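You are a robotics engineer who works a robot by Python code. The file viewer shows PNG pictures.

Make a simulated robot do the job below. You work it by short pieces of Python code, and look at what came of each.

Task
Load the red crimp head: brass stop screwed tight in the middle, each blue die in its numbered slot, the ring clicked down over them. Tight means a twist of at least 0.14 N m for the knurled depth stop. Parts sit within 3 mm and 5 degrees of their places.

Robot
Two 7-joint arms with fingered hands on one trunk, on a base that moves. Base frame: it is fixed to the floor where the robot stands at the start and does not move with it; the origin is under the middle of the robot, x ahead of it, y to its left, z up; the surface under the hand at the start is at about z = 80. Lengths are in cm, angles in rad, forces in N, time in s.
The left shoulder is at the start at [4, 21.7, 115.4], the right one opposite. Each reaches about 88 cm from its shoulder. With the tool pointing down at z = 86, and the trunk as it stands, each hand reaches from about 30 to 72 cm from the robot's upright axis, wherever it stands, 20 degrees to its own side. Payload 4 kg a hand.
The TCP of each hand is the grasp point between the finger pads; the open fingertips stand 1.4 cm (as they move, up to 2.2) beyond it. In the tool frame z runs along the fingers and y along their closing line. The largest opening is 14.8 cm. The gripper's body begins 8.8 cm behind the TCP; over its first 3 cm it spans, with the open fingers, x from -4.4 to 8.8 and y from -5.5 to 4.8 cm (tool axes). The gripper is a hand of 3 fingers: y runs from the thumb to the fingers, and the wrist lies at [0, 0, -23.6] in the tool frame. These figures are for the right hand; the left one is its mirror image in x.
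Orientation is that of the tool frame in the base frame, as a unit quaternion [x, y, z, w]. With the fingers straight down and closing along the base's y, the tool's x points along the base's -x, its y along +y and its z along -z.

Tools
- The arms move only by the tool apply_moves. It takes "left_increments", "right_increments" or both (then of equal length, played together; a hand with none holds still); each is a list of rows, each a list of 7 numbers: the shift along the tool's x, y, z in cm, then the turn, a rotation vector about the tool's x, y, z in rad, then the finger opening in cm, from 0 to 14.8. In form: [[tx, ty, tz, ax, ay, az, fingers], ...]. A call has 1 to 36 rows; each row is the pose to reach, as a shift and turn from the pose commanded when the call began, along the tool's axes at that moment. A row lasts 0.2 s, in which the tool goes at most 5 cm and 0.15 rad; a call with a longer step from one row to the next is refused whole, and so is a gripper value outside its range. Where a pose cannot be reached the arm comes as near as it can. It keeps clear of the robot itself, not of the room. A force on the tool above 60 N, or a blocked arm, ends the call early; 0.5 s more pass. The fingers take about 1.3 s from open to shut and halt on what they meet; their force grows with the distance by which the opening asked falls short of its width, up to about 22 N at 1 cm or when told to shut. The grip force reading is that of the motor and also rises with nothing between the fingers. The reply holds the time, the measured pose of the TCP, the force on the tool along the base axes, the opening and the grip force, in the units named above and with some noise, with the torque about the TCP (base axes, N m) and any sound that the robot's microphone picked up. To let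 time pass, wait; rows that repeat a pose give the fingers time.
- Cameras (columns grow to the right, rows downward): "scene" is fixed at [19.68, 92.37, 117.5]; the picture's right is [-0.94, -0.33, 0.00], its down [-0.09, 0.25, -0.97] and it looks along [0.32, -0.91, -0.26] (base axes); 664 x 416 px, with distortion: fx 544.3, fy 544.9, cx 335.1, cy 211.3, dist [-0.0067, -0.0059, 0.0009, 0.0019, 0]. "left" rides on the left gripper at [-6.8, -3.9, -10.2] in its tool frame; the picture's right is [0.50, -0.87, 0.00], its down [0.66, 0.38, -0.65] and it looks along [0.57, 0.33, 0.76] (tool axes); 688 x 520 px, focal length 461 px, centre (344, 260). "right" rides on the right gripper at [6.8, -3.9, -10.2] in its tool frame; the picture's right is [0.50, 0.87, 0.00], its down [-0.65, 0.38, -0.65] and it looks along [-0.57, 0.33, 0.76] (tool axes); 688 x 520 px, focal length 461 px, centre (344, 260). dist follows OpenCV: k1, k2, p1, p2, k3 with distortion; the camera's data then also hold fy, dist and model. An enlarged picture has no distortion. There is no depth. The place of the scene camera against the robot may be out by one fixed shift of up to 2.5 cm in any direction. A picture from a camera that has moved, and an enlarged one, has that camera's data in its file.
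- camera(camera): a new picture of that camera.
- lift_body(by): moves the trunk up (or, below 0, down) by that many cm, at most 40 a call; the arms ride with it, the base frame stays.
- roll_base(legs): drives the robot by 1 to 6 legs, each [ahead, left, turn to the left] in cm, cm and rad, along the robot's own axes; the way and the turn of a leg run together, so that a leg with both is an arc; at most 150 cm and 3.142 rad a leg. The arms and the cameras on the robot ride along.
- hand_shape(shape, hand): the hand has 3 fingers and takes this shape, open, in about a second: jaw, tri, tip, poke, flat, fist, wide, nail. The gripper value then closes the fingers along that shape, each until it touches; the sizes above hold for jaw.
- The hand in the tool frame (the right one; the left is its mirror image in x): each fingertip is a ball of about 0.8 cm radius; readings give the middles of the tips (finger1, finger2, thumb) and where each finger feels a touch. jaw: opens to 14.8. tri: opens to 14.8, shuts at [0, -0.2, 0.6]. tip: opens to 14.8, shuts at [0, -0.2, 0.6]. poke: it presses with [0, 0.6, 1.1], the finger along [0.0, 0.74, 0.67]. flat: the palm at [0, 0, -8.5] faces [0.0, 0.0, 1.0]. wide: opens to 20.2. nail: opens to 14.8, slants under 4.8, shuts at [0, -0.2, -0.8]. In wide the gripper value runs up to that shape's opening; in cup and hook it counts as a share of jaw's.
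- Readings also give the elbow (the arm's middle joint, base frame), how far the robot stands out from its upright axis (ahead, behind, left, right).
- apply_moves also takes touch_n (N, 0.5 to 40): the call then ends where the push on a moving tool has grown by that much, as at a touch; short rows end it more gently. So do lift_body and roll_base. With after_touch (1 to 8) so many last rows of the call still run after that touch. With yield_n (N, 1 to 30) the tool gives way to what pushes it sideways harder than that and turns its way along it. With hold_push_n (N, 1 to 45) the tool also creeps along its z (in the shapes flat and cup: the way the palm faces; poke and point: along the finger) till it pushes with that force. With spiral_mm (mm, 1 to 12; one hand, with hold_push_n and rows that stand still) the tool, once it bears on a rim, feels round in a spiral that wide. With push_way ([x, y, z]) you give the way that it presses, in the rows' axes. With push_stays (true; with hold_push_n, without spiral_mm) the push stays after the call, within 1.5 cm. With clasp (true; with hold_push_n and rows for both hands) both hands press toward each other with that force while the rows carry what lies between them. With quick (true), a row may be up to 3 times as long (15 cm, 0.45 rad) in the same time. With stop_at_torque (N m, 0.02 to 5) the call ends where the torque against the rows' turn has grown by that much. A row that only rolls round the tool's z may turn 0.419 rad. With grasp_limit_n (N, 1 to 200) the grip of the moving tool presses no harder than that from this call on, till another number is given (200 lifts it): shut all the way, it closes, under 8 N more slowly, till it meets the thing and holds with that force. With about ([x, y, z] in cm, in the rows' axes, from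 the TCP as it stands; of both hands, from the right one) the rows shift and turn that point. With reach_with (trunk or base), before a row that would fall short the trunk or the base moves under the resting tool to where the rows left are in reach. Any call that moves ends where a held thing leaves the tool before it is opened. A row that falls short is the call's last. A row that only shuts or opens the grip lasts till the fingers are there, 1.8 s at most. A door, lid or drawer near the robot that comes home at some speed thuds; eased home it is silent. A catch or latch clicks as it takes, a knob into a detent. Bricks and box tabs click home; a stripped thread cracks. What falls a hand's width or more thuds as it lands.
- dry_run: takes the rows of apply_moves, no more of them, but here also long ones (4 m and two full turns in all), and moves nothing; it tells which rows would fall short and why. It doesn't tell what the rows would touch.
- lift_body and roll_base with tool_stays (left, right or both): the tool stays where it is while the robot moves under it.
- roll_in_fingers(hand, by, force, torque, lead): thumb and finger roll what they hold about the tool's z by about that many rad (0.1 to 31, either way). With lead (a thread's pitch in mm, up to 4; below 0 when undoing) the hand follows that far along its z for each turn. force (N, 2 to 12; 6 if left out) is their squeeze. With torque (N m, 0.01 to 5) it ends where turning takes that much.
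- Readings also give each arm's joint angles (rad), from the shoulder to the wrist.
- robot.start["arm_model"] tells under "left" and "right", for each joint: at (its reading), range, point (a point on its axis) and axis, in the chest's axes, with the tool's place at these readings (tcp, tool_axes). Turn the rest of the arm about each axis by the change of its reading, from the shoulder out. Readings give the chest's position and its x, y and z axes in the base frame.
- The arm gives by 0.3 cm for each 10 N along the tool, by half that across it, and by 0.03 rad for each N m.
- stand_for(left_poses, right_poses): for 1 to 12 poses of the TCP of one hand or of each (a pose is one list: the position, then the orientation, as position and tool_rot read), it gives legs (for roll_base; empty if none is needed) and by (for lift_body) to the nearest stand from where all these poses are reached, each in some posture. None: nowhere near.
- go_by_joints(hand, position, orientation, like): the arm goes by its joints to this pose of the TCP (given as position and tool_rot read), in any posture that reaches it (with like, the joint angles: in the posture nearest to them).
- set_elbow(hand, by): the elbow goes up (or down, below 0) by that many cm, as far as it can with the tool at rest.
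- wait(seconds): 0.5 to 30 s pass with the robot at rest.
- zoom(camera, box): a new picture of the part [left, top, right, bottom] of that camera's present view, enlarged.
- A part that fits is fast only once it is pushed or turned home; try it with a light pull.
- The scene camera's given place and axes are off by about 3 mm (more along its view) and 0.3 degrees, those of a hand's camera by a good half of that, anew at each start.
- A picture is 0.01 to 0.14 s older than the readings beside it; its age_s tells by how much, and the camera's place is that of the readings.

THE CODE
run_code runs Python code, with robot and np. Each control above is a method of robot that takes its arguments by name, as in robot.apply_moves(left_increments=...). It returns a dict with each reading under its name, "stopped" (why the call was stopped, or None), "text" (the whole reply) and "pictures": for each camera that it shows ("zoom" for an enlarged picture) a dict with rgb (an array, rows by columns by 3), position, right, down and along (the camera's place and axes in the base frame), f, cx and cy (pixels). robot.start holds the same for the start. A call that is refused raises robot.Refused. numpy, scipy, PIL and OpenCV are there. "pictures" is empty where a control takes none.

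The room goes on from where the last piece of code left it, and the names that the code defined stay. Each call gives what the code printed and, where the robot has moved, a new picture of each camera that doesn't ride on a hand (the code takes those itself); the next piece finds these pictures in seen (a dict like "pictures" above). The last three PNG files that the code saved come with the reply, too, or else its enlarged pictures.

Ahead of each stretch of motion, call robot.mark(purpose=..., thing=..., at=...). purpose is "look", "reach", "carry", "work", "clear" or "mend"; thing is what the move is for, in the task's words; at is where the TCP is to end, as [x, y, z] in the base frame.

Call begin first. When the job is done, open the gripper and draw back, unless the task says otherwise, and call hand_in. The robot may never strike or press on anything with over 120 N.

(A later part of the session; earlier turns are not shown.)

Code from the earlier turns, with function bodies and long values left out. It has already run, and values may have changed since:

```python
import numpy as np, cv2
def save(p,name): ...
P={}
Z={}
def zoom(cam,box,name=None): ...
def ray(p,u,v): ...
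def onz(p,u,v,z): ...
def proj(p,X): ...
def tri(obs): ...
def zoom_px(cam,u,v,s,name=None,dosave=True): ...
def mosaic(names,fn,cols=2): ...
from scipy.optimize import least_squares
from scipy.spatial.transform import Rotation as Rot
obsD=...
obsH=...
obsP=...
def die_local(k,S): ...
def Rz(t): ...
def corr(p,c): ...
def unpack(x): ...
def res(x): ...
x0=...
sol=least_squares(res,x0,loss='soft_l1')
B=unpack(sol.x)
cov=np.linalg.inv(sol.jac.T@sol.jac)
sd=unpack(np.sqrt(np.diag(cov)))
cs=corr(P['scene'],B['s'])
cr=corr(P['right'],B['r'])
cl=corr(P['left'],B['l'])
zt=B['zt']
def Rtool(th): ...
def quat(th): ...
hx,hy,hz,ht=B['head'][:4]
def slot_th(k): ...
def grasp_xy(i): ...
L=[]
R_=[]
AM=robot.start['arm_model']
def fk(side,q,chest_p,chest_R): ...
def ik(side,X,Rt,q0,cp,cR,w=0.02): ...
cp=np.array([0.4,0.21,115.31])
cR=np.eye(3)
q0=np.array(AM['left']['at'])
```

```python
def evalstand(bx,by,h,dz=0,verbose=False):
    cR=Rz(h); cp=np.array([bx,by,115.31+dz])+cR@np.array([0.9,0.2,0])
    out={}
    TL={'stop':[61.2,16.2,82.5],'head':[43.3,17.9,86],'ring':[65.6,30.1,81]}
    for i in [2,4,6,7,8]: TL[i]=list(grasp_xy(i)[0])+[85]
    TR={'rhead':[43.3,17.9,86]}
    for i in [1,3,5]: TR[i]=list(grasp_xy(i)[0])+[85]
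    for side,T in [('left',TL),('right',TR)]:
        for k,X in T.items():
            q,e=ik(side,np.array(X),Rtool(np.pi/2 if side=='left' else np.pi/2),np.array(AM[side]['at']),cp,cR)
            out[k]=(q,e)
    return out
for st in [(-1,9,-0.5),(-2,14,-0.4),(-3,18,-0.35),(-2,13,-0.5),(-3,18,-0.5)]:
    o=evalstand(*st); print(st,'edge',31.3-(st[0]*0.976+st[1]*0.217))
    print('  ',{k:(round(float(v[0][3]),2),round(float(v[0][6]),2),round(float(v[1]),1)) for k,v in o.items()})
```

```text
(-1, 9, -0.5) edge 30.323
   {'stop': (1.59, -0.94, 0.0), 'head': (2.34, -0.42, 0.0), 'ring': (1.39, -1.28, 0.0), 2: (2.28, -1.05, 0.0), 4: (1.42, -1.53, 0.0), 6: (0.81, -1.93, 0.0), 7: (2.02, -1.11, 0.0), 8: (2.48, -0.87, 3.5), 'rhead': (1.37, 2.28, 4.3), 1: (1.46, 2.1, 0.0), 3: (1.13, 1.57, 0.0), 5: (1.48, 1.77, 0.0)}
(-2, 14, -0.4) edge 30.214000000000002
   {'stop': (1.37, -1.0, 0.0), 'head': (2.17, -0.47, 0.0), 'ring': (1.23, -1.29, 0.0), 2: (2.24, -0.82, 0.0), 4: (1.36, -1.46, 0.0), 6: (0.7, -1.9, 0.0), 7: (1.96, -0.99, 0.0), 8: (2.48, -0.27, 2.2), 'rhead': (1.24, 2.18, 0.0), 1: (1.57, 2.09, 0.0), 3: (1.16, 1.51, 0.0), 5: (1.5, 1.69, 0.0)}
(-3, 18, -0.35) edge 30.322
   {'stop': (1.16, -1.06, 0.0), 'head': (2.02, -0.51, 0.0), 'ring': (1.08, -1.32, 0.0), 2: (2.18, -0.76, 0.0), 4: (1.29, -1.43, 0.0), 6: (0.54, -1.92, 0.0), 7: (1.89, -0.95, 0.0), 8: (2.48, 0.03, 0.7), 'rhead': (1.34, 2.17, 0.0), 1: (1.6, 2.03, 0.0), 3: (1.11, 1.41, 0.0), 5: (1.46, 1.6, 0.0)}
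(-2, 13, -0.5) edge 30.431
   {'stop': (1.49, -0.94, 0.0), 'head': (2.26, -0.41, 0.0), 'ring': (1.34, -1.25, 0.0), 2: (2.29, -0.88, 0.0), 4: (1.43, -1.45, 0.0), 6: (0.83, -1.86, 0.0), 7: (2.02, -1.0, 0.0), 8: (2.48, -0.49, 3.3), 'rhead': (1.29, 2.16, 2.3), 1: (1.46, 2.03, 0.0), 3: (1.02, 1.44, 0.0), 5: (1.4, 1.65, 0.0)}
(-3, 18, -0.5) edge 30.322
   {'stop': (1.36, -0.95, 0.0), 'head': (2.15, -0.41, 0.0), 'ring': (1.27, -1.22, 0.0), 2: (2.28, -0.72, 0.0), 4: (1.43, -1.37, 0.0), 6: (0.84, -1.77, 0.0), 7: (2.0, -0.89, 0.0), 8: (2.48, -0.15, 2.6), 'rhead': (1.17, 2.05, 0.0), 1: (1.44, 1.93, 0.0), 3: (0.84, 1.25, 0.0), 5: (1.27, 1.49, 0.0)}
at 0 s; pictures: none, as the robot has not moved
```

```python
from scipy.interpolate import PchipInterpolator
ST={'r':robot.start}
LOG=[]
def upd(r):
    if 'left_position' in r: ST['r']=r
    LOG.append(r['text']); return r
def pose(side):
    r=ST['r']; return np.array(r[side+'_position'],float),Rot.from_quat(r[side+'_tool_rot']).as_matrix()
def yaw(R): return np.arctan2(R[1,1],R[0,1])
def wrap(a): return (a+np.pi)%(2*np.pi)-np.pi
def show(r,side):
    p,R=pose(side)
    print(side,'t',r.get('clock'),'stopped',r.get('stopped'),'p',p,'yaw %.1f'%np.degrees(yaw(R)),'z',R[:,2],'F',r[side+'_contact_force'],'T',r[side+'_torque'],'w',r[side+'_width'],'g',r[side+'_gripper_force'])
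    print('   q',r[side+'_joint angles'],'tips',r[side+'_fingertips'],'elbow',r[side+'_elbow'])
    extra=[l for l in r['text'].split('\n') if not l.startswith(('left_','right_','clock','trunk','robot x','stands','chest'))]
    extra+=[l for l in r['text'].split('\n') if l.startswith(side) and not any(k in l for k in ['_position','_tool_rot','_contact_force','_torque','_width','_gripper_force','_shape','_fingertips','_joint angles','_elbow'])]
    if extra: print('   ',extra)
def mkrows(side,wps,vmax=3.5,wmax=0.11,w0=None,nmin=2,ease=True):
    """wps: list of (xyz, yaw (absolute, unwrapped from the present one), width)"""
    p0,R0=pose(side); th0=yaw(R0)
    if w0 is None: w0=WID[side]
    K=np.array([np.r_[p0,th0,w0]]+[np.r_[np.array(x,float),t,w] for x,t,w in wps])
    d=np.maximum.reduce([np.linalg.norm(np.diff(K[:,:3],axis=0),axis=1)/vmax,np.abs(np.diff(K[:,3]))/wmax,np.abs(np.diff(K[:,4]))/2.0,np.full(len(K)-1,1e-3)])
    s=np.r_[0,np.cumsum(d)]
    f=PchipInterpolator(s,K) if len(K)>2 else (lambda u:K[0]+np.outer(u/s[-1],K[1]-K[0]))
    tilt0=Rot.from_matrix(R0@Rtool(th0).T).as_rotvec()
    n=max(nmin,int(np.ceil(s[-1]*(1.2 if ease else 1))))
    while True:
        u=np.arange(1,n+1)/n
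        if ease:
            a=0.2; v=1/(1-a)
            u=np.where(u<a,v*u*u/(2*a),np.where(u>1-a,1-v*(1-u)**2/(2*a),v*(u-a/2)))
        Q=f(u*s[-1]); rows=[]
        for uu,k in zip(u,Q):
            Rk=Rot.from_rotvec(tilt0*(1-uu)).as_matrix()@Rtool(k[3])
            rows.append(np.r_[R0.T@(k[:3]-p0),Rot.from_matrix(R0.T@Rk).as_rotvec(),np.clip(k[4],0,14.8)])
        rows=np.array(rows); al=np.vstack([np.zeros(7),rows])
        dp=np.linalg.norm(np.diff(al[:,:3],axis=0),axis=1).max()
        RR=Rot.from_rotvec(al[:,3:6]); da=(RR[:-1].inv()*RR[1:]).magnitude().max()
        if dp<4.9 and da<0.147: break
        n+=1
    return rows.tolist()
WID={'left':14.8,'right':14.8}
def go(side,wps,hold=0,dry=False,quiet=False,**kw):
    mk={k:kw.pop(k) for k in ['vmax','wmax','w0','nmin','ease'] if k in kw}
    rows=mkrows(side,wps,**mk); rows+= [rows[-1]]*hold
    if dry:
        print(len(rows),robot.dry_run(**{side+'_increments':rows})['text']); return
    r=upd(robot.apply_moves(**{side+'_increments':rows},**kw)); WID[side]=wps[-1][2]
    if not quiet: show(r,side)
    return r
def near(side,t):
    th0=yaw(pose(side)[1]); return th0+wrap(t-th0)
PIC={}
def snap(side,name,dosave=True):
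    r=robot.camera(camera=side); p=r['pictures'][side]; p=dict(p); p['side']=side
    p['tcp']=pose(side); p['tips']=np.array(ST['r'][side+'_fingertips']); Z[name]=p
    if dosave: save(p,name+'.png')
    return p
def zoomX(side,base,X,s,name,dosave=True):
    u,v=proj(Z[base],X)[0]
    p=dict(zoom_px(side,u,v,s,None)); p['side']=side; p['tcp']=pose(side); p['base']=base; Z[name]=p
    if dosave: save(p,name+'.png')
    return p
rad=np.radians
print(robot.camera(camera='left').keys())
go('left',[([55,18,99],rad(135),7),([61.2,16.2,90],rad(150),5),([61.2,16.2,82.5],rad(150),5)],dry=True)
robot.mark(purpose='reach',thing='brass stop',at=[61.2,16.2,82.6])
r=upd(robot.hand_shape(shape='tip',hand='left')); show(r,'left')
go('left',[([56,18.5,98],rad(135),8)])
snap('left','a1')
```

```text
dict_keys(['stopped', 'text', 'taken', 'pictures'])
16 every row is in reach
left fingertips at the last pose, as now bent (base frame): [[61.1, 24.3, 82.1], [54.0, 12.0, 82.1], [68.2, 12.0, 82.1]]
left t 0.9 stopped None p [ 36.05  27.35 113.52] yaw 90.0 z [-0.002 -0.002 -1.   ] F [-0.9, -0.6, -0.3] T [0.01, 0.03, 0.01] w 14.8 g 0.1
   q [2.138, 0.983, -1.517, 2.066, -1.92, 2.375, -1.288] tips [[-7.07, 4.14, 0.69], [7.16, 4.12, 0.64], [0.01, -8.23, 0.64]] elbow [23.4, 50.57, 127.61]
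left t 3.7 stopped None p [56.1  18.48 98.18] yaw 134.8 z [ 0.004 -0.    -1.   ] F [0.0, 1.1, -0.4] T [-0.02, 0.0, 0.02] w 7.82 g 0.0
   q [1.679, 0.562, -1.538, 1.473, -2.182, 2.049, -0.559] tips [[-4.1, 2.37, 0.63], [4.11, 2.39, 0.56], [-0.03, -4.75, 0.62]] elbow [36.22, 38.77, 118.86]
    ["left joints allow a turn about the tool's z of: [2.443, -3.84]", "left joints allow a turn about the tool's z of: [2.443, -3.84]"]
at 4 s; pictures: scene, a1.png
```

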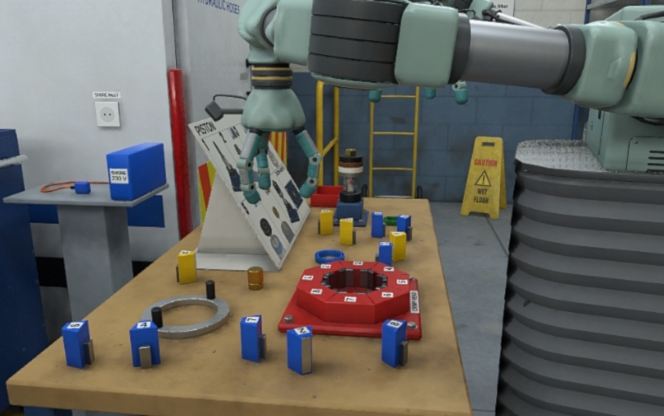

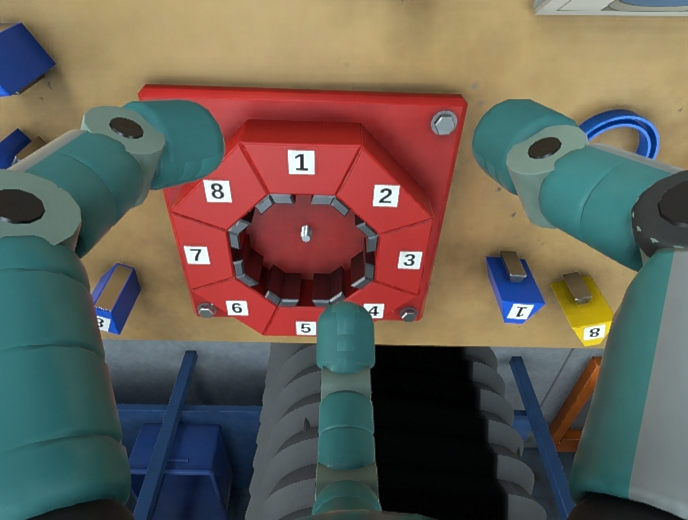

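```python
def zoomP(side,u,v,s,name,dosave=True):
    p=dict(zoom_px(side,u,v,s,None)); p['side']=side
    if side!='scene': p['tcp']=pose(side)
    Z[name]=p
    if dosave: save(p,name+'.png')
    return p
zoomP('left',302,228,2.3,'a1_head')
zoomP('left',304,250,4,'a1_in')
zoomP('left',545,290,5,'a1_d1')
p=Z['a1']; X,R=p['tcp']
print(R.T@(p['position']-X),R.T@p['right'],R.T@p['down'],R.T@p['along'])
X=np.array(robot.start['left_position']);R=Rot.from_quat(robot.start['left_tool_rot']).as_matrix();p=P['left']
print(R.T@(p['position']-X),R.T@p['right'],R.T@p['down'],R.T@p['along'])
print(LOG[-1])
```

```text
[ -6.725  -4.037 -10.217] [ 0.499 -0.867  0.001] [ 0.654  0.375 -0.657] [0.569 0.328 0.754]
[ -6.74  -3.83 -10.38] [ 0.5   -0.866 -0.003] [ 0.653  0.38  -0.655] [0.568 0.325 0.756]
clock: 3.7
left_position: [56.1, 18.48, 98.18]
left_tool_rot: [-0.381, 0.924, -0.001, 0.002]
left_contact_force: [0.0, 1.1, -0.4]
left_torque: [-0.02, 0.0, 0.02]
left_width: 7.82
left_gripper_force: 0.0
left_shape: tip
left_fingertips: [[-4.1, 2.37, 0.63], [4.11, 2.39, 0.56], [-0.03, -4.75, 0.62]]
left_joint angles: [1.679, 0.562, -1.538, 1.473, -2.182, 2.049, -0.559]
left_elbow: [36.22, 38.77, 118.86]
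right_position: [38.2, -3.38, 111.38]
right_tool_rot: [0.0, 1.0, 0.0, -0.001]
right_contact_force: [0.4, -0.4, 0.3]
right_torque: [-0.02, 0.03, 0.0]
right_width: 14.79
right_gripper_force: 0.2
right_shape: jaw
right_fingertips: [[7.15, 4.15, 0.56], [-7.08, 4.09, 0.61], [-0.01, -8.23, 0.62]]
right_joint angles: [1.888, 0.314, -1.293, 1.894, -1.986, 2.285, 2.414]
right_elbow: [37.56, -30.24, 127.45]
left joints allow a turn about the tool's z of: [2.443, -3.84]
trunk travel left (down, up): [-32.5, 18.1]
robot x, y, heading: [0.04, 0.04, -0.004]
stands out: [66.7, 27.6, 45.5, 36.4]
chest position: [0.59, 0.05, 115.4]
chest axes: [[1.0, 0.0, -0.0049], [0.0, 1.0, -0.0006], [0.0049, 0.0006, 1.0]]
at 4 s; pictures: a1_head.png, a1_in.png, a1_d1.png
```

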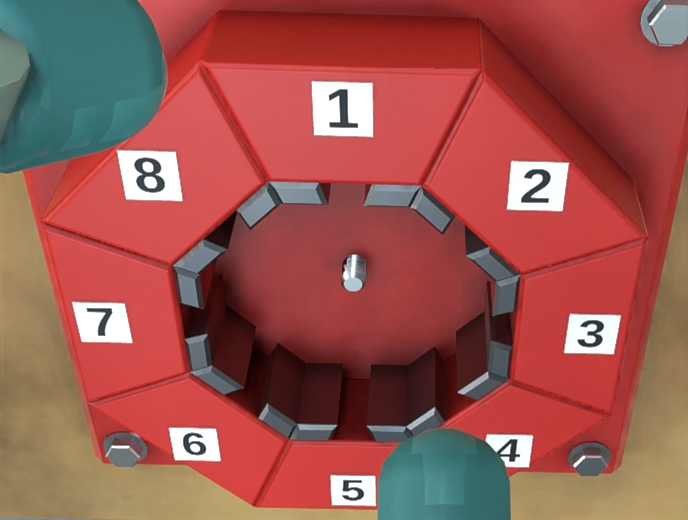

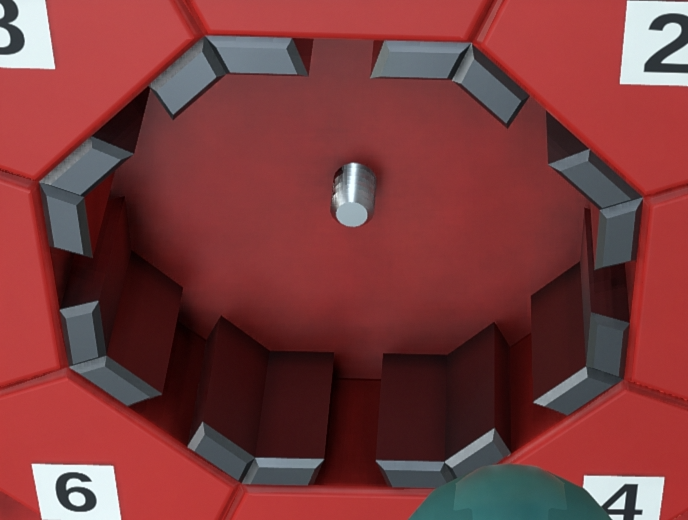

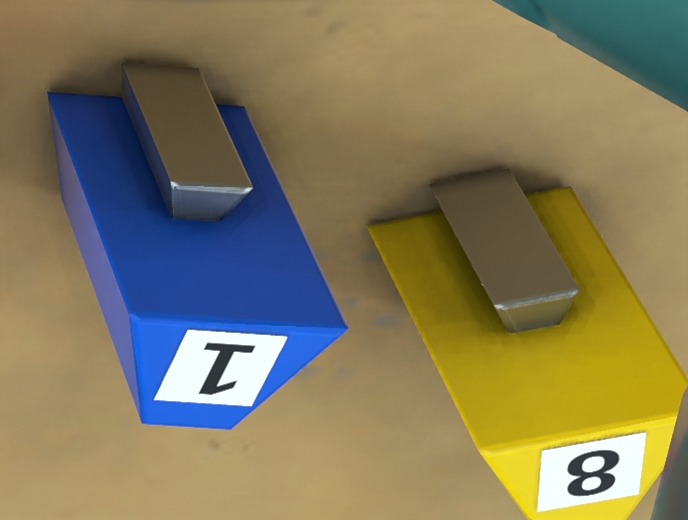

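```python
for n in ['a1','a1_head','a1_in','a1_d1']: print(Z[n]['position'],Z[n]['along'],Z[n]['right'])
for i in range(3):
    r=robot.camera(camera='left'); p=r['pictures']['left']; print(p['position'],p['along'],p['age_s'])
print(r['text'],r['taken'])
r=robot.camera(camera='right'); p=r['pictures']['right']; print(p['position'],p['along'],P['right']['position'],P['right']['along'])
zoomP('scene',275,170,4,'s_handL')
```

```text
[ 63.67  20.36 108.43] [-0.631 -0.169 -0.757] [ 0.257 -0.966  0.   ]
[ 63.67  20.36 108.43] [-0.631 -0.169 -0.757] [ 0.257 -0.966  0.   ]
[ 63.67  20.36 108.43] [-0.631 -0.169 -0.757] [ 0.257 -0.966  0.   ]
[ 63.67  20.36 108.43] [-0.631 -0.169 -0.757] [ 0.257 -0.966  0.   ]
[ 63.67  20.36 108.43] [-0.631 -0.169 -0.757] 0.089
[ 63.67  20.36 108.43] [-0.631 -0.169 -0.757] 0.089
[ 63.67  20.36 108.43] [-0.631 -0.169 -0.757] 0.089
taken 
[ 31.35  -7.5  121.56] [ 0.564  0.327 -0.758] [ 31.33  -7.47 121.61] [ 0.564  0.328 -0.758]
at 4 s; pictures: s_handL.png
```

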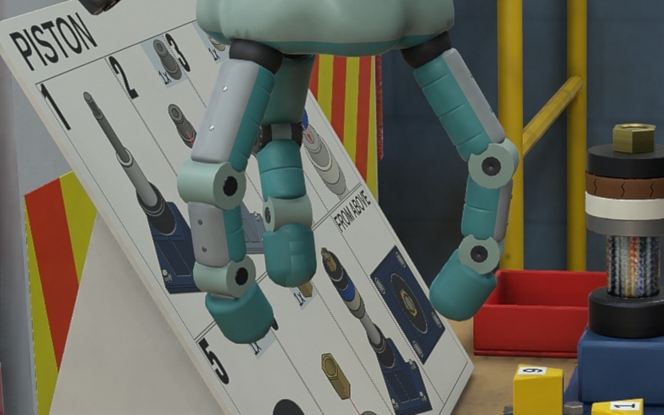

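```python
for n in Z:
    if 'side' not in Z[n]:
        Z[n]=dict(Z[n]); Z[n]['side']={'r':'right','l':'left','s':'scene'}[n[0]]
for c in P: P[c]=dict(P[c]); P[c]['side']=c
def camR(p):
    M=np.array([p['right'],p['down'],p['along']],float).T
    u,s,vt=np.linalg.svd(M); return u@vt
def corr2(p,c):
    q=dict(p); R=camR(p)
    q['position']=np.array(p['position'])+R@c[:3]
    R2=R@Rot.from_rotvec(c[3:]).as_matrix()
    q['right'],q['down'],q['along']=R2.T
    return q
obsD[('a1_d1',1)]=dict(BLt=(348,328),BRt=(131,314),FLt=(232,429),FRt=(142,424),BRb=(48,92),BLb=(244,106),FRb=(62,200),OLt=(251,189),ORt=(172,183),ILt=(221,220),IRt=(173,217),OLb=(201,68),ORb=(123,62))
obsH[('a1_head','o')]={8:(202,62),1:(482,70),2:(647,237),3:(611,413),5:(256,507),6:(90,402),7:(44,224)}
obsH[('a1_in','i')]={8:(205,34),1:(472,42),2:(643,197),3:(626,381),5:(243,486),6:(69,367),7:(39,180)}
# neck corners on the floor: (picture, slot, sign toward lower slot number)
obsN=[('a1_in',5,-1,(334,352)),('a1_in',5,1,(383,354)),('a1_in',6,1,(221,316)),('a1_in',6,-1,(183,288)),('a1_in',4,-1,(496,323)),('a1_in',4,1,(531,295)),
      ('r_in',8,-1,(333,353)),('r_in',8,1,(373,338)),('r_in',7,-1,(453,280)),('r_in',7,1,(472,245)),('r_in',1,1,(244,360))]
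obsP['bolt6'].append(('a1_head',124,452)); obsP['bolt4']=[('a1_head',591,463),('r_head',251,73)]
obsP['stud']=[('a1_in',352,214),('r_in',320,237)]
PT0=dict(zip(['bolt6','bolt8','stop','peg1','peg2'],B['pts'])); PT0['bolt4']=np.array([36.7,7.5,81.4]); PT0['stud']=np.array([43.3,17.9,82])
def unpack(x):
    return dict(scene=x[0:6],right=x[6:12],left=x[12:18],zt=x[18],S=x[19:27],dies=x[27:51].reshape(8,3),head=x[51:60],pts=dict(zip(obsP,x[60:].reshape(-1,3))))
def res(x):
    d=unpack(x); R=[]; cache={}
    def C(n):
        if n not in cache: cache[n]=corr2(Z[n],d[Z[n]['side']])
        return cache[n]
    for (n,i),o in obsD.items():
        X,Y,T=d['dies'][i-1]
        pts=np.array([die_local(k,d['S']) for k in o])@Rz(T).T+[X,Y,d['zt']]
        R+=list(((proj(C(n),pts)-np.array(list(o.values())))/1.5).ravel())
    hx,hy,hz,ht,Ro,Ri,Rl,nh,fz=d['head']
    for (n,w),o in obsH.items():
        a=ht-(np.array(list(o))-0.5)*np.pi/4; r=Ro if w=='o' else Ri
        R+=list(((proj(C(n),np.c_[hx+r*np.cos(a),hy+r*np.sin(a),a*0+hz])-np.array(list(o.values())))/1.5).ravel())
    for n,k,sg,uv in obsN:
        R+=list((proj(C(n),Rz(ht-(k-1)*np.pi/4)@[Rl,sg*nh,0]+[hx,hy,fz])[0]-uv)/1.5)
    for k,o in obsP.items():
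        for n,u,v in o: R+=list((proj(C(n),d['pts'][k])[0]-(u,v))/2)
    R+=[(d['pts']['bolt6'][2]-d['pts']['bolt8'][2])/0.01]
    R+=list(d['scene'][:3]/1.3)+list(d['scene'][3:]/0.005)
    for c in ['right','left']: R+=list(d[c][:3]/0.17)+list(d[c][3:]/0.003)
    R+=extra_res(d)
    return np.array(R)
extra_res=lambda d:[]
def bundle():
    global B,PT0
    h=np.r_[B['head'],4.25,0.45,81][:9]
    x0=np.r_[B.get('scene',np.zeros(6)),B.get('right',np.zeros(6)),B.get('left',np.zeros(6)),B['zt'],B['S'],B['dies'].ravel(),h,np.array([PT0[k] for k in obsP]).ravel()]
    sol=least_squares(res,x0,loss='soft_l1',x_scale='jac')
    B=unpack(sol.x); PT0.update(B['pts'])
    for k,v in B.items(): print(k,v)
    print('rms',np.sqrt(np.mean(sol.fun**2)),np.abs(sol.fun).max())
    sd=unpack(np.sqrt(np.diag(np.linalg.inv(sol.jac.T@sol.jac)))); print('sd',sd['zt'],sd['head'],sd['left'],sd['right'])
def CC(n): return corr2(Z[n],B[Z[n]['side']])
bundle()
```

```text
scene [-0.579  1.44   0.583  0.001 -0.004 -0.001]
right [ 0.043  0.006 -0.106  0.001  0.    -0.   ]
left [-0.013 -0.116 -0.012  0.007  0.001  0.003]
zt 79.68635453666113
S [3.287 1.396 2.301 5.041 1.265 0.783 0.704 2.857]
dies [[ 43.722   1.392   3.303]
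 [ 44.646  36.402   2.334]
 [ 48.524 -18.797   0.362]
 [ 62.657  42.968  -0.994]
 [ 42.554 -17.825  -0.142]
 [ 70.267  44.879   0.389]
 [ 50.262  36.148   0.297]
 [ 32.908  31.706  -0.203]]
head [43.343 17.748 84.01   0.223  9.059  5.402  4.297  0.494 80.992]
pts {'bolt6': array([33.019, 24.256, 81.467]), 'bolt8': array([49.903, 27.962, 81.467]), 'stop': array([61.28 , 16.143, 82.935]), 'peg1': array([64.741, 24.555, 83.487]), 'peg2': array([66.559, 35.442, 83.464]), 'bolt4': array([36.8  ,  7.364, 81.342]), 'stud': array([43.327, 17.739, 81.969])}
rms 0.5659476069130389 2.229432450247979
sd 0.16455309136929036 [0.08  0.092 0.157 0.002 0.029 0.018 0.026 0.013 0.165] [0.099 0.127 0.111 0.002 0.002 0.002] [0.13  0.127 0.166 0.001 0.002 0.002]
at 4 s; pictures: none, as the robot has not moved
```

```python
MOUNT={'left':[],'right':[]}
CAM={}
def sense(sides=('left','right')):
    for s in sides:
        p=robot.camera(camera=s)['pictures'][s]; CAM[s]=p
        r=ST['r']; X=np.array(r[s+'_position']); R=Rot.from_quat(r[s+'_tool_rot']).as_matrix()
        Rc=camR(p); MOUNT[s].append((Rc.T@(X-p['position']),Rc.T@R))
def mount(s):
    t=np.mean([m[0] for m in MOUNT[s]],0); R=Rot.from_matrix(np.array([m[1] for m in MOUNT[s]])).mean().as_matrix(); return t,R
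def tcp_from_cam(p,s):
    t,R=mount(s); Rc=camR(p); return np.array(p['position'])+Rc@t,Rc@R
for s in ['left','right']:
    X=np.array(robot.start[s+'_position']);R=Rot.from_quat(robot.start[s+'_tool_rot']).as_matrix();Rc=camR(P[s])
    MOUNT[s].append((Rc.T@(X-P[s]['position']),Rc.T@R))
sense()
def upd(r):
    if 'left_position' in r: ST['r']=r; sense()
    LOG.append(r['text']); return r
def pose(side):
    if len(MOUNT[side])>=6: return tcp_from_cam(CAM[side],side)
    r=ST['r']; return np.array(r[side+'_position'],float),Rot.from_quat(r[side+'_tool_rot']).as_matrix()
go('left',[([60.6,16.5,92],rad(146),6),([61.28,16.14,87],rad(150),5)])
snap('left','a2')
zoomX('left','a2',[61.28,16.14,82],4,'a2_stop')
print(proj(CC('a2_stop'),[[61.28,16.14,82.935],[61.28,16.14,79.69]]))
for s in MOUNT: print(np.array([m[0] for m in MOUNT[s]]))
```

```text
left t 6.0 stopped None p [61.16 16.23 87.14] yaw 150.1 z [ 0.001  0.003 -1.   ] F [-0.1, -0.4, 0.4] T [0.02, -0.02, 0.01] w 4.9 g 0.0
   q [1.456, 0.403, -1.501, 1.176, -2.285, 1.885, -0.353] tips [[-2.81, 1.56, 0.55], [2.95, 1.7, 0.52], [-0.02, -3.3, 0.56]] elbow [38.46, 33.06, 111.72]
    ["left joints allow a turn about the tool's z of: [2.618, -3.665]", "left joints allow a turn about the tool's z of: [2.618, -3.665]"]
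[[342.784 336.728]
 [341.552 178.202]]
[[ 0.021 -0.935 12.922]
 [-0.135 -0.796 12.855]
 [-0.058 -0.803 12.792]]
[[ 0.26  -0.605 12.928]
 [ 0.135 -0.579 12.93 ]
 [ 0.134 -0.573 12.922]]
at 6 s; pictures: scene, a2.png, a2_stop.png
```

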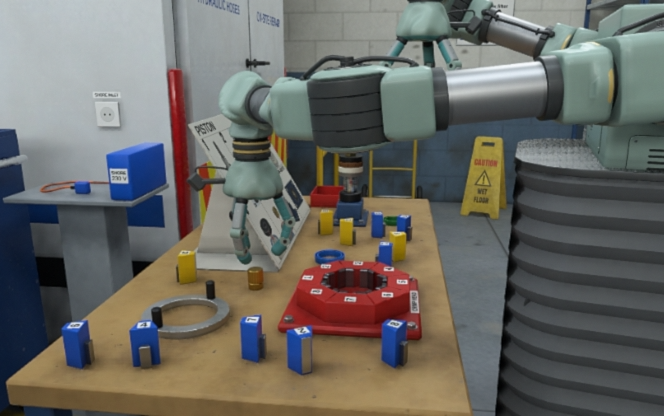

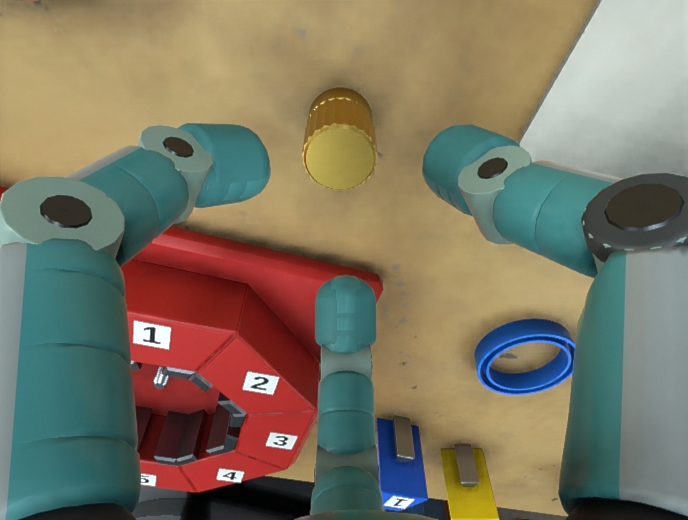

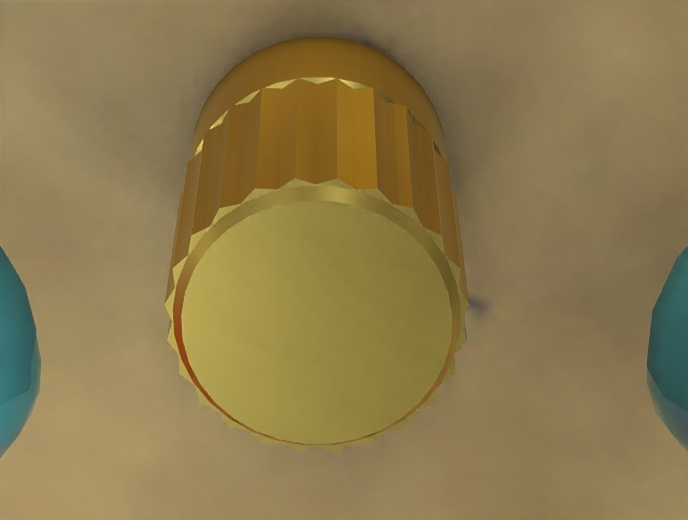

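```python
zoomP('left',215,400,3,'a2_head')
zoomP('left',420,465,4,'a2_d1')
zoomP('scene',265,250,5,'s_handL2')
def circle_fit(p,pts,z):
    Q=np.array([onz(p,u,v,z)[:2] for u,v in pts])
    s=least_squares(lambda c:np.linalg.norm(Q-c[:2],axis=1)-c[2],np.r_[Q.mean(0),1]); return s.x
c=circle_fit(CC('a2_stop'),[(182,318),(453,322),(320,201),(316,443)],82.935); print(c,proj(CC('a2_stop'),[c[0],c[1],82.935]))
c=circle_fit(CC('a2_stop'),[(320,37),(210,100),(432,103),(255,53),(385,53)],79.69); print(c)
```

```text
[61.246 16.373  1.162] [[317.513 327.661]]
[61.327 16.41   1.239]
at 6 s; pictures: a2_head.png, a2_d1.png, s_handL2.png
```

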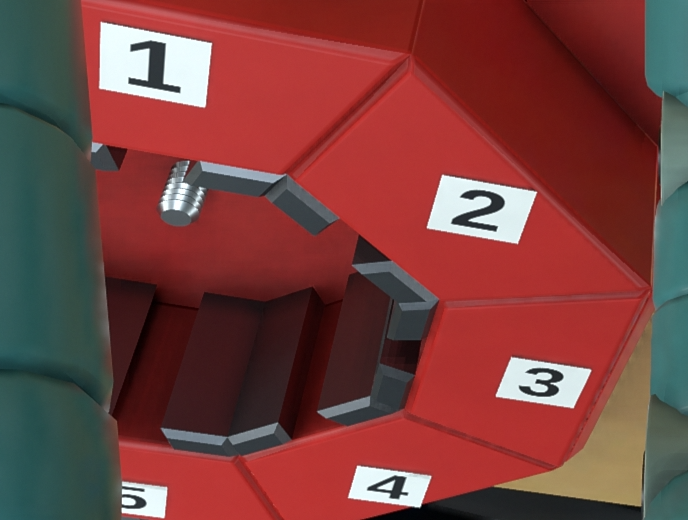

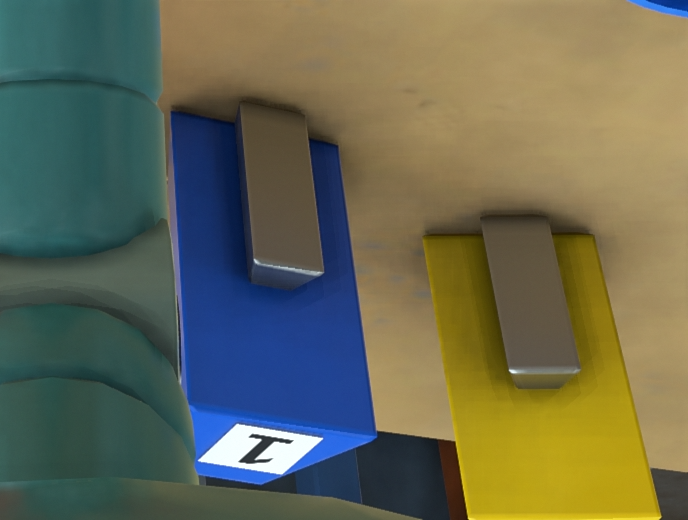

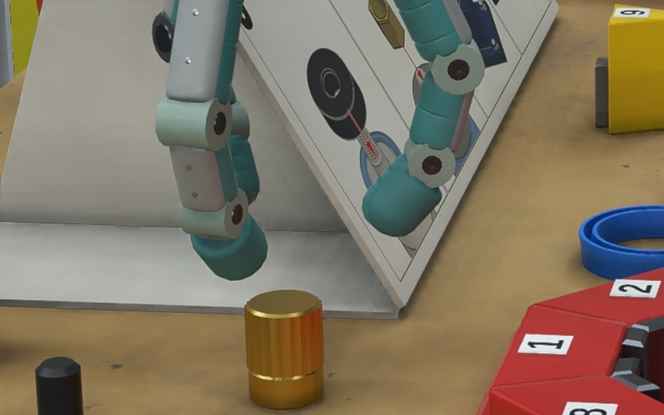

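```python
obsP['stop'].append(('a2_stop',317.5,327.7)); obsP['stud'].append(('a2_head',176,216))
obsH[('a2_head','o')]={1:(410,54),2:(650,291),3:(559,468)}
obsH[('a2_head','i')]={1:(288,175),2:(439,301),3:(405,412),4:(234,457)}
obsN+=[('a2_head',5,-1,(156,285)),('a2_head',5,1,(203,292)),('a2_head',4,-1,(313,288))]
obsD[('a2_d1',1)]=dict(BRb=(171,112),BLb=(338,145),BLt=(377,436),FLt=(260,484),OLt=(324,273),ORt=(252,260),ORb=(242,101),OLb=(305,112))
bundle()
c=circle_fit(CC('a2_stop'),[(182,318),(453,322),(320,201),(316,443)],B['pts']['stop'][2]); print(c)
c=circle_fit(CC('a2_stop'),[(320,37),(210,100),(432,103),(255,53),(385,53)],B['zt']); print(c)
X,R=pose('left'); tips=np.array(ST['r']['left_fingertips'])@R.T+X
print(tips, proj(CC('s_handL2'),tips), proj(CC('a2'),tips))
```

```text
scene [-0.491  1.588  0.337  0.003 -0.001  0.001]
right [ 0.117 -0.221 -0.471  0.002 -0.001  0.002]
left [ 0.192  0.288  0.191  0.009 -0.004  0.001]
zt 79.69516462960108
S [3.292 1.396 2.307 5.053 1.265 0.784 0.707 2.863]
dies [[ 43.353   1.273   3.302]
 [ 44.363  36.458   2.329]
 [ 48.109 -18.982   0.36 ]
 [ 62.452  42.923  -0.998]
 [ 42.126 -18.044  -0.146]
 [ 70.084  44.807   0.385]
 [ 50.008  36.13    0.294]
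 [ 32.59   31.9    -0.203]]
head [42.993 17.628 84.092  0.221  9.067  5.393  4.288  0.497 81.081]
pts {'bolt6': array([32.689, 24.419, 81.508]), 'bolt8': array([49.627, 27.94 , 81.507]), 'stop': array([60.942, 16.051, 82.993]), 'peg1': array([64.486, 24.438, 83.508]), 'peg2': array([66.341, 35.356, 83.486]), 'bolt4': array([36.43 ,  7.257, 81.378]), 'stud': array([42.976, 17.635, 82.049])}
rms 0.8612109988742653 4.425955731961267
sd 0.29031185027553963 [0.086 0.094 0.289 0.002 0.021 0.014 0.022 0.012 0.29 ] [0.094 0.212 0.22  0.002 0.002 0.002] [0.127 0.202 0.267 0.001 0.002 0.002]
[60.938 16.053  1.164]
[61.    16.095  1.246]
[[61.209 19.445 86.599]
 [58.216 14.521 86.613]
 [64.031 14.604 86.578]] [[224.266 231.946]
 [374.723 194.729]
 [219.075 178.581]] [[229.958 159.923]
 [338.223 298.517]
 [446.088 159.156]]
at 6 s; pictures: none, as the robot has not moved
```

```python
def report():
    hx,hy,hz,ht,Ro,Ri,Rl,nh,fz=B['head']
    for (n,i),o in obsD.items():
        X,Y,T=B['dies'][i-1]
        pts=np.array([die_local(k,B['S']) for k in o])@Rz(T).T+[X,Y,B['zt']]
        e=proj(CC(n),pts)-np.array(list(o.values())); print(n,i,e.mean(0),e.std(0))
    for (n,w),o in obsH.items():
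        a=ht-(np.array(list(o))-0.5)*np.pi/4; r=Ro if w=='o' else Ri
        e=proj(CC(n),np.c_[hx+r*np.cos(a),hy+r*np.sin(a),a*0+hz])-np.array(list(o.values())); print(n,w,e.mean(0),e.std(0))
    for k,o in obsP.items():
        print(k,[(n,(proj(CC(n),B['pts'][k])[0]-(u,v)).round(1).tolist()) for n,u,v in o])
report()
```

```text
r1 1 [-0.141  0.186] [1.446 0.462]
l8 8 [0.626 0.109] [0.815 1.072]
r3 3 [ 0.017 -0.097] [0.811 0.692]
r7 7 [0.207 0.297] [0.786 0.734]
s7 7 [ 0.186 -0.722] [0.484 0.275]
s8 8 [-0.778  1.591] [0.881 0.733]
s4 4 [ 0.104 -0.045] [0.762 0.715]
r4 4 [0.213 0.229] [1.318 0.606]
s6 6 [-0.118  0.412] [0.905 0.489]
r6 6 [-0.381 -0.421] [0.787 0.194]
s2 2 [-0.014 -0.043] [0.379 0.593]
s3 3 [-0.399  0.748] [0.376 0.653]
s5 5 [-0.093  0.03 ] [1.21  0.537]
s1 1 [ 0.665 -0.363] [0.539 0.431]
a1_d1 1 [-0.316 -0.238] [1.093 0.675]
a2_d1 1 [0.726 1.283] [1.12  1.584]
r_head o [-0.877 -0.023] [0.947 0.713]
s_head o [ 0.557 -2.621] [1.384 1.288]
r_in i [-0.111 -0.571] [1.195 1.215]
a1_head o [-1.195 -0.34 ] [0.666 1.884]
a1_in i [-1.672 -0.506] [0.82  1.015]
a2_head o [-0.098  1.557] [1.394 1.957]
a2_head i [ 2.747 -0.513] [2.325 0.322]
bolt6 [('l_8', [1.3, -0.6]), ('s_head', [0.2, 1.4]), ('a1_head', [-7.3, -0.6])]
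bolt8 [('r_head', [0.2, 3.3]), ('s_head', [0.9, -0.4])]
stop [('r_ring', [2.1, 0.2]), ('sstop', [1.1, -0.4]), ('a2_stop', [0.4, -0.3])]
peg1 [('r_ring', [0.0, -0.1]), ('s_ring', [-0.1, -0.1])]
peg2 [('r_ring', [-0.0, 0.1]), ('s_ring', [0.1, 0.1])]
bolt4 [('a1_head', [-0.3, 0.1]), ('r_head', [-0.3, -0.0])]
stud [('a1_in', [-1.0, -0.9]), ('r_in', [1.6, 0.2]), ('a2_head', [3.2, 0.8])]
at 6 s; pictures: none, as the robot has not moved
```

```python
zoomP('left',235,165,4,'a2_f1');zoomP('left',455,160,4,'a2_f2');zoomP('left',345,305,4,'a2_f3')
```

```text
at 6 s; pictures: a2_f1.png, a2_f2.png, a2_f3.png
```

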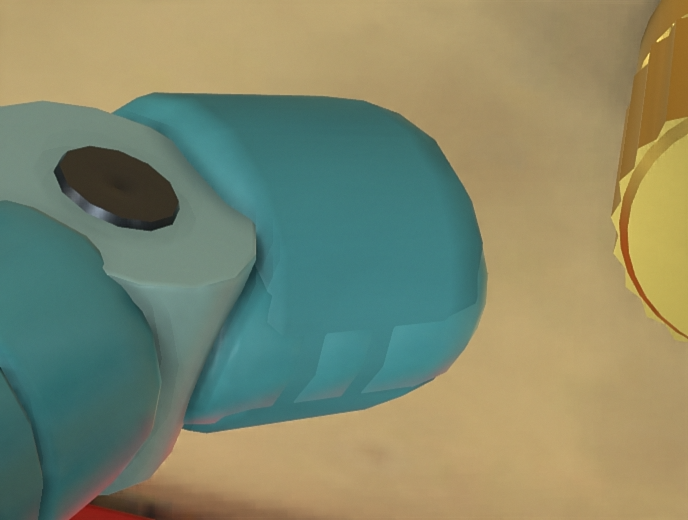

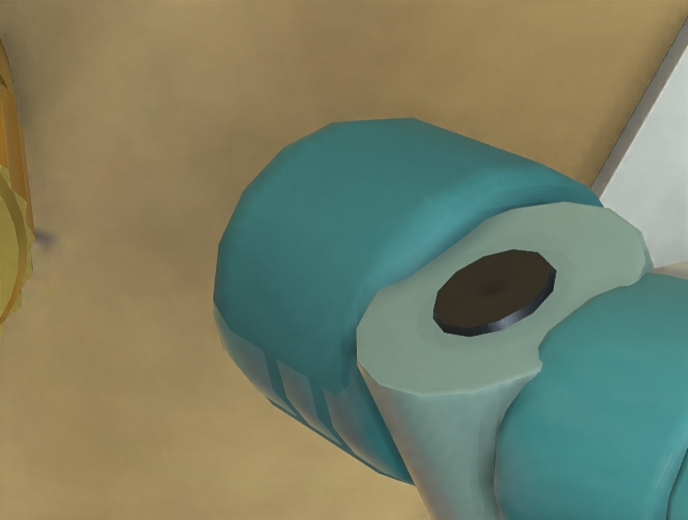

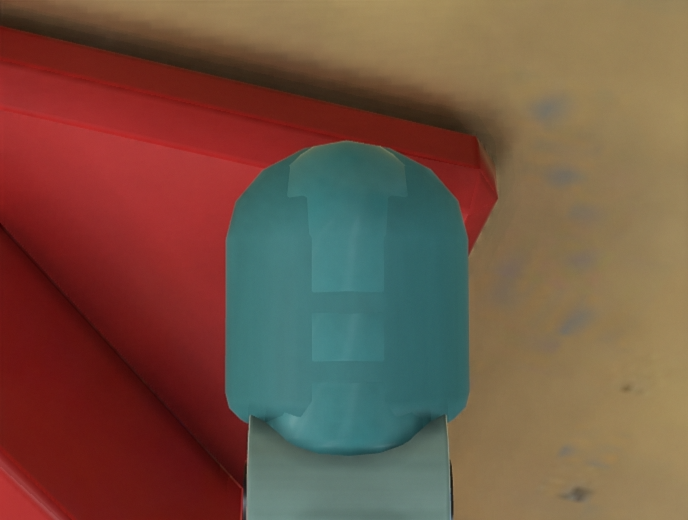

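```python
obsF=[('a2',np.array([[-2.86,1.65,0.56],[2.86,1.65,0.56],[0,-3.3,0.56]]),None)]
def viewkey(n): return (Z[n]['side'],tuple(np.round(Z[n]['position'],2)))
def allnames():
    s=set(n for n,_ in obsD)|set(n for n,_ in obsH)|set(o[0] for o in obsN)|set(n for o in obsP.values() for n,_,_ in o)
    return s
VE={}
def unpack(x):
    npt=len(obsP)
    return dict(scene=x[0:6],right=x[6:12],left=x[12:18],zt=x[18],S=x[19:27],dies=x[27:51].reshape(8,3),head=x[51:60],pts=dict(zip(obsP,x[60:60+3*npt].reshape(-1,3))),views=dict(zip(VK,x[60+3*npt:].reshape(-1,6))))
obsF=[('a2',np.array([[-2.86,1.65,0.56],[2.86,1.65,0.56],[0,-3.3,0.56]]),None)]
X,R=pose('left'); print(proj(Z['a2'],obsF[0][1]@R.T+X))
```

```text
[[233.222 167.936]
 [342.162 299.659]
 [450.513 168.334]]
at 6 s; pictures: none, as the robot has not moved
```

```python
TCPPIX={'left':(346.4,None)}
def tcp_in_true_cam(side,c):
    t,_=mount(side); return Rot.from_rotvec(c[3:]).as_matrix().T@(t-c[:3])
def res(x):
    d=unpack(x); R=[]; cache={}
    def C(n):
        if n not in cache: cache[n]=corr2(Z[n],d[Z[n]['side']]+d['views'].get(viewkey(n),0))
        return cache[n]
    for (n,i),o in obsD.items():
        X,Y,T=d['dies'][i-1]
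        pts=np.array([die_local(k,d['S']) for k in o])@Rz(T).T+[X,Y,d['zt']]
        R+=list(((proj(C(n),pts)-np.array(list(o.values())))/1.5).ravel())
    hx,hy,hz,ht,Ro,Ri,Rl,nh,fz=d['head']
    for (n,w),o in obsH.items():
        a=ht-(np.array(list(o))-0.5)*np.pi/4; r=Ro if w=='o' else Ri
        R+=list(((proj(C(n),np.c_[hx+r*np.cos(a),hy+r*np.sin(a),a*0+hz])-np.array(list(o.values())))/1.5).ravel())
    for n,k,sg,uv in obsN:
        R+=list((proj(C(n),Rz(ht-(k-1)*np.pi/4)@[Rl,sg*nh,0]+[hx,hy,fz])[0]-uv)/1.5)
    for k,o in obsP.items():
        for n,u,v in o: R+=list((proj(C(n),d['pts'][k])[0]-(u,v))/2.5)
    R+=[(d['pts']['bolt6'][2]-d['pts']['bolt8'][2])/0.01]
    R+=list(d['scene'][:3]/1.3)+list(d['scene'][3:]/0.005)
    for c in ['right','left']:
        R+=list(d[c][:3]/0.17)+list(d[c][3:]/0.003)
        if c in TCPPIX:
            t=tcp_in_true_cam(c,d[c]); t0,_=mount(c); u,v=TCPPIX[c]
            R+=[(344+461.1*t[0]/t[2]-u)/1.5,(461.1*(t[1]/t[2]-t0[1]/t0[2]))/4 if v is None else (260+461.1*t[1]/t[2]-v)/2]
    for v in d['views'].values(): R+=list(v[:3]/0.05)+list(v[3:]/0.0012)
    R+=extra_res(d)
    return np.array(R)
def bundle(verbose=True):
    global B,PT0,VK
    VK=sorted(set(viewkey(n) for n in allnames() if Z[n]['side']!='scene'))
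    x0=np.r_[B['scene'],B['right'],B['left'],B['zt'],B['S'],B['dies'].ravel(),B['head'],np.array([PT0[k] for k in obsP]).ravel(),np.array([B.get('views',{}).get(k,np.zeros(6)) for k in VK]).ravel()]
    sol=least_squares(res,x0,loss='soft_l1',x_scale='jac',max_nfev=30)
    B=unpack(sol.x); PT0.update(B['pts'])
    if verbose:
        for k,v in B.items(): print(k,v)
        print('rms',np.sqrt(np.mean(sol.fun**2)),np.abs(sol.fun).max())
        sd=unpack(np.sqrt(np.diag(np.linalg.inv(sol.jac.T@sol.jac)))); print('sd',sd['zt'],sd['head'],sd['left'],sd['right'])
bundle()
```

```text
scene [-0.537  1.396  0.5    0.001 -0.004 -0.002]
right [ 0.247  0.067 -0.093  0.001  0.    -0.   ]
left [-0.137  0.023  0.043  0.006  0.002  0.002]
zt 79.79590288392772
S [3.282 1.393 2.297 5.035 1.264 0.782 0.704 2.856]
dies [[ 43.639   1.594   3.303]
 [ 44.556  36.539   2.334]
 [ 48.435 -18.56    0.362]
 [ 62.538  43.102  -0.993]
 [ 42.476 -17.602  -0.142]
 [ 70.135  45.012   0.39 ]
 [ 50.164  36.29    0.297]
 [ 32.835  31.849  -0.202]]
head [43.255 17.912 84.131  0.223  9.051  5.388  4.292  0.491 81.106]
pts {'bolt6': array([32.952, 24.409, 81.573]), 'bolt8': array([49.803, 28.112, 81.573]), 'stop': array([61.111, 16.364, 83.076]), 'peg1': array([64.62 , 24.719, 83.592]), 'peg2': array([66.434, 35.589, 83.569]), 'bolt4': array([36.729,  7.553, 81.451]), 'stud': array([43.24 , 17.908, 82.079])}
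views {('left', (np.float64(42.82), np.float64(23.56), np.float64(123.95))): array([ 0.011, -0.011,  0.001, -0.   ,  0.   ,  0.   ]), ('left', (np.float64(63.67), np.float64(20.36), np.float64(108.43))): array([-0.053, -0.007, -0.039,  0.001, -0.001,  0.   ]), ('left', (np.float64(67.91), np.float64(20.06), np.float64(97.34))): array([ 0.035,  0.009,  0.042, -0.   ,  0.001, -0.   ]), ('right', (np.float64(31.33), np.float64(-7.47), np.float64(121.61))): array([ 0.012,  0.005, -0.007,  0.   ,  0.   , -0.   ])}
rms 0.5993241883600482 2.721677386876005
sd 0.14785809024833352 [0.095 0.068 0.141 0.002 0.027 0.017 0.023 0.011 0.149] [0.048 0.091 0.119 0.002 0.002 0.002] [0.131 0.131 0.142 0.001 0.002 0.002]
at 6 s; pictures: none, as the robot has not moved
```

```python
def grip(side,w,n=1,**kw):
    r=upd(robot.apply_moves(**{side+'_increments':[[0,0,0,0,0,0,w]]*n},**kw)); WID[side]=w; show(r,side); return r
go('left',[([61.12,16.37,82.8],rad(150),3.8)],vmax=1.5)
grip('left',0,grasp_limit_n=12)
snap('left','a3'); zoomP('left',345,235,3,'a3_z')
```

```text
left t 7.4 stopped None p [60.99 16.41 82.82] yaw 150.2 z [-0.003  0.001 -1.   ] F [-0.3, -0.1, -0.3] T [-0.01, -0.01, 0.01] w 3.8 g 0.1
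   q [1.381, 0.396, -1.501, 1.145, -2.299, 1.805, -0.335] tips [[-2.33, 1.26, 0.61], [2.31, 1.26, 0.6], [-0.01, -2.72, 0.59]] elbow [38.48, 32.97, 109.26]
    ["left joints allow a turn about the tool's z of: [2.793, -3.665]", "left joints allow a turn about the tool's z of: [2.793, -3.665]"]
left t 8.7 stopped None p [61.03 16.4  82.79] yaw 150.2 z [-0.003  0.001 -1.   ] F [-0.3, 0.2, 0.1] T [0.01, 0.02, -0.02] w 2.15 g 8.7
   q [1.381, 0.394, -1.501, 1.143, -2.299, 1.803, -0.337] tips [[-1.58, 1.0, 0.64], [1.58, 0.89, 0.65], [-0.11, -1.83, 0.62]] elbow [38.15, 32.74, 109.16]
    ["left joints allow a turn about the tool's z of: [2.793, -3.665]", 'left_mean force: [0.37, -0.1, 0.05]', 'left_touch: [[-1.09, 0.63, 0.58], [1.05, 0.57, 0.62], [-0.01, -1.26, 0.56]]', "left joints allow a turn about the tool's z of: [2.793, -3.665]"]
at 9 s; pictures: scene, a3.png, a3_z.png
```

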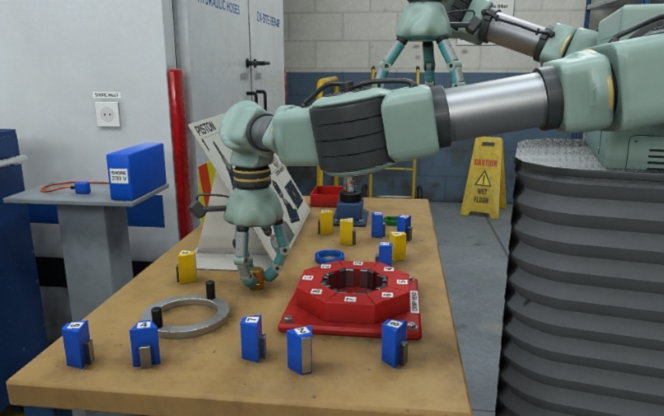

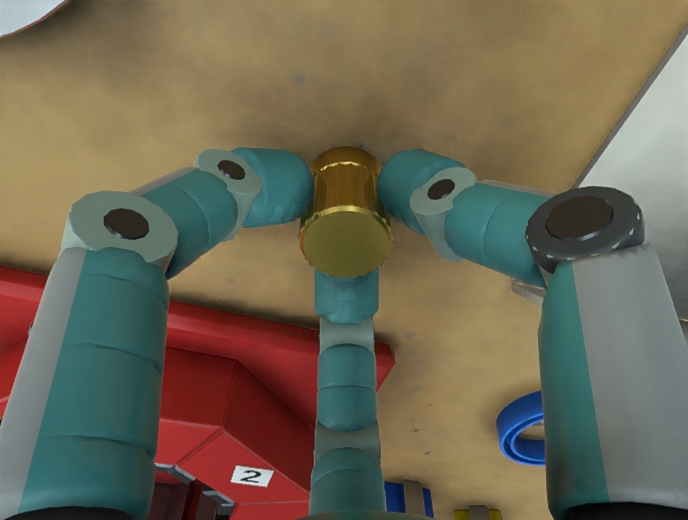

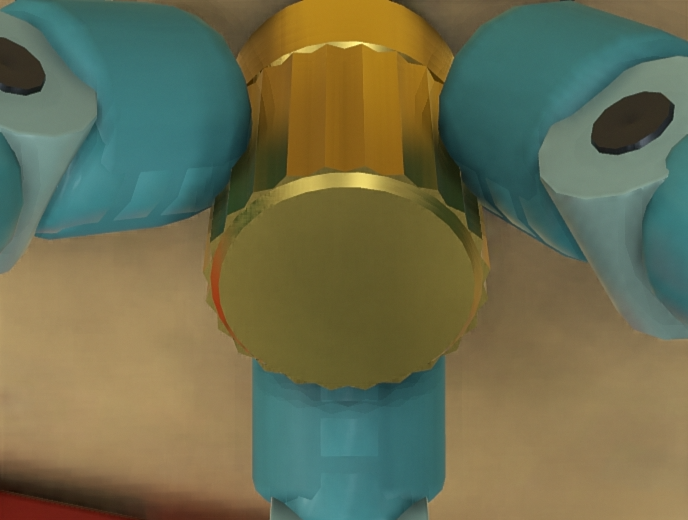

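```python
X,R=pose('left'); print(len(MOUNT['left']),X)
pc=CC('a3_z')
for z in [83.0,83.08,83.2]:
    print(z,circle_fit(pc,[(220,285),(474,285),(347,188),(347,387)],z))
robot.mark(purpose='carry',thing='brass stop',at=[43.24,17.91,85.0])
go('left',[([60.8,16.4,86],rad(150),0),([55,16.9,89.8],rad(150),0),([46,17.7,89.8],rad(150),0),([43.24,17.91,88.6],rad(150),0)],vmax=3)
snap('left','a4'); zoomP('left',345,190,2.6,'a4_z')
print(proj(CC('a4_z'),B['pts']['stud']))
```

```text
5 [61.03 16.4  82.79]
83.0 [60.857 16.331  1.17 ]
83.08 [60.912 16.364  1.161]
83.2 [60.995 16.413  1.147]
left t 11.1 stopped None p [43.356 17.882 88.571] yaw 150.1 z [-0.001  0.003 -1.   ] F [-0.6, 0.9, -1.0] T [0.0, 0.0, -0.03] w 2.1 g 12.3
   q [1.407, 0.731, -1.452, 2.056, -2.344, 2.004, 0.129] tips [[-1.66, 0.88, 0.63], [1.78, 0.93, 0.55], [-0.02, -1.56, 0.49]] elbow [32.65, 43.83, 110.39]
    ["left joints allow a turn about the tool's z of: [3.316, -3.316]", 'left_touch: [[-1.21, 0.76, 0.67], [1.22, 0.66, 0.61], [-0.03, -1.15, 0.41]]', "left joints allow a turn about the tool's z of: [3.316, -3.316]"]
[[340.36  114.505]]
at 11 s; pictures: scene, a4.png, a4_z.png
```

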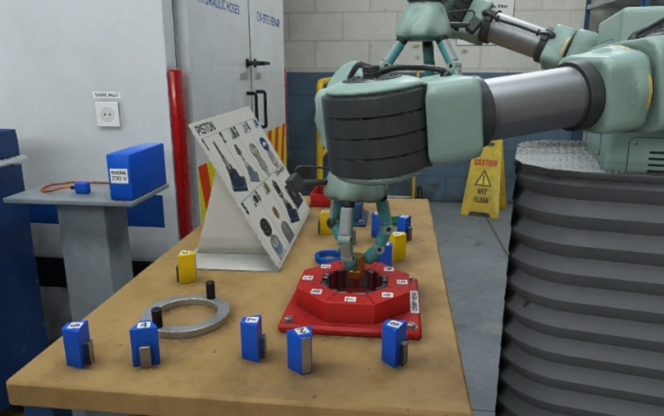

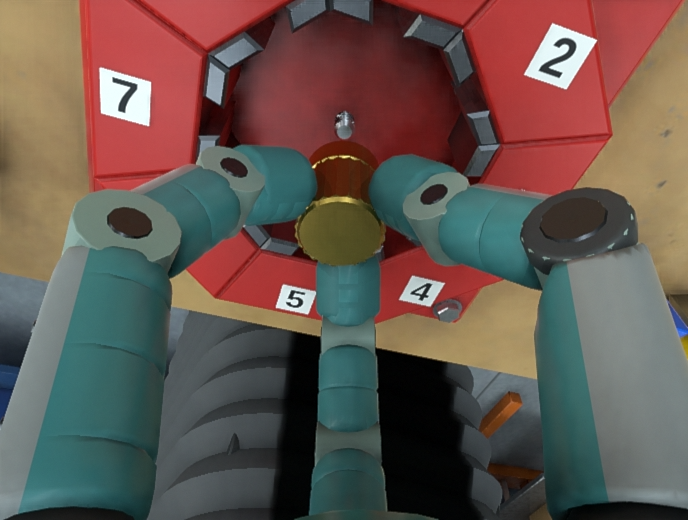

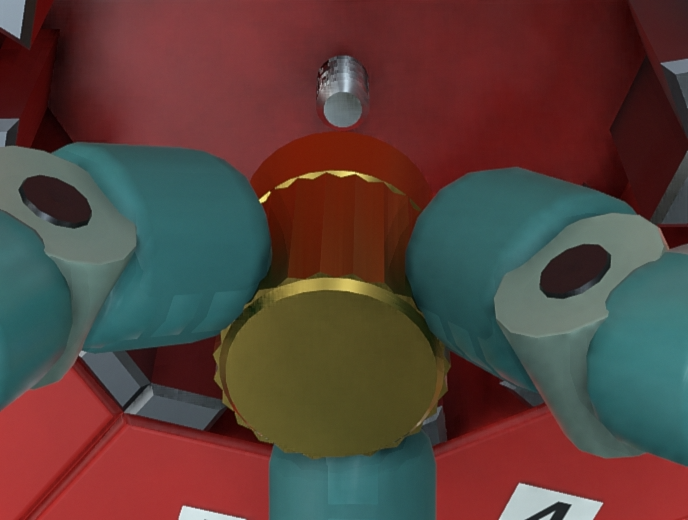

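```python
zoomP('left',342,203,3.8,'a4_s'); zoomP('left',345,130,6,'a4_stud'); zoomP('left',345,100,1.6,'a4_h')
```

```text
at 11 s; pictures: a4_s.png, a4_stud.png, a4_h.png
```

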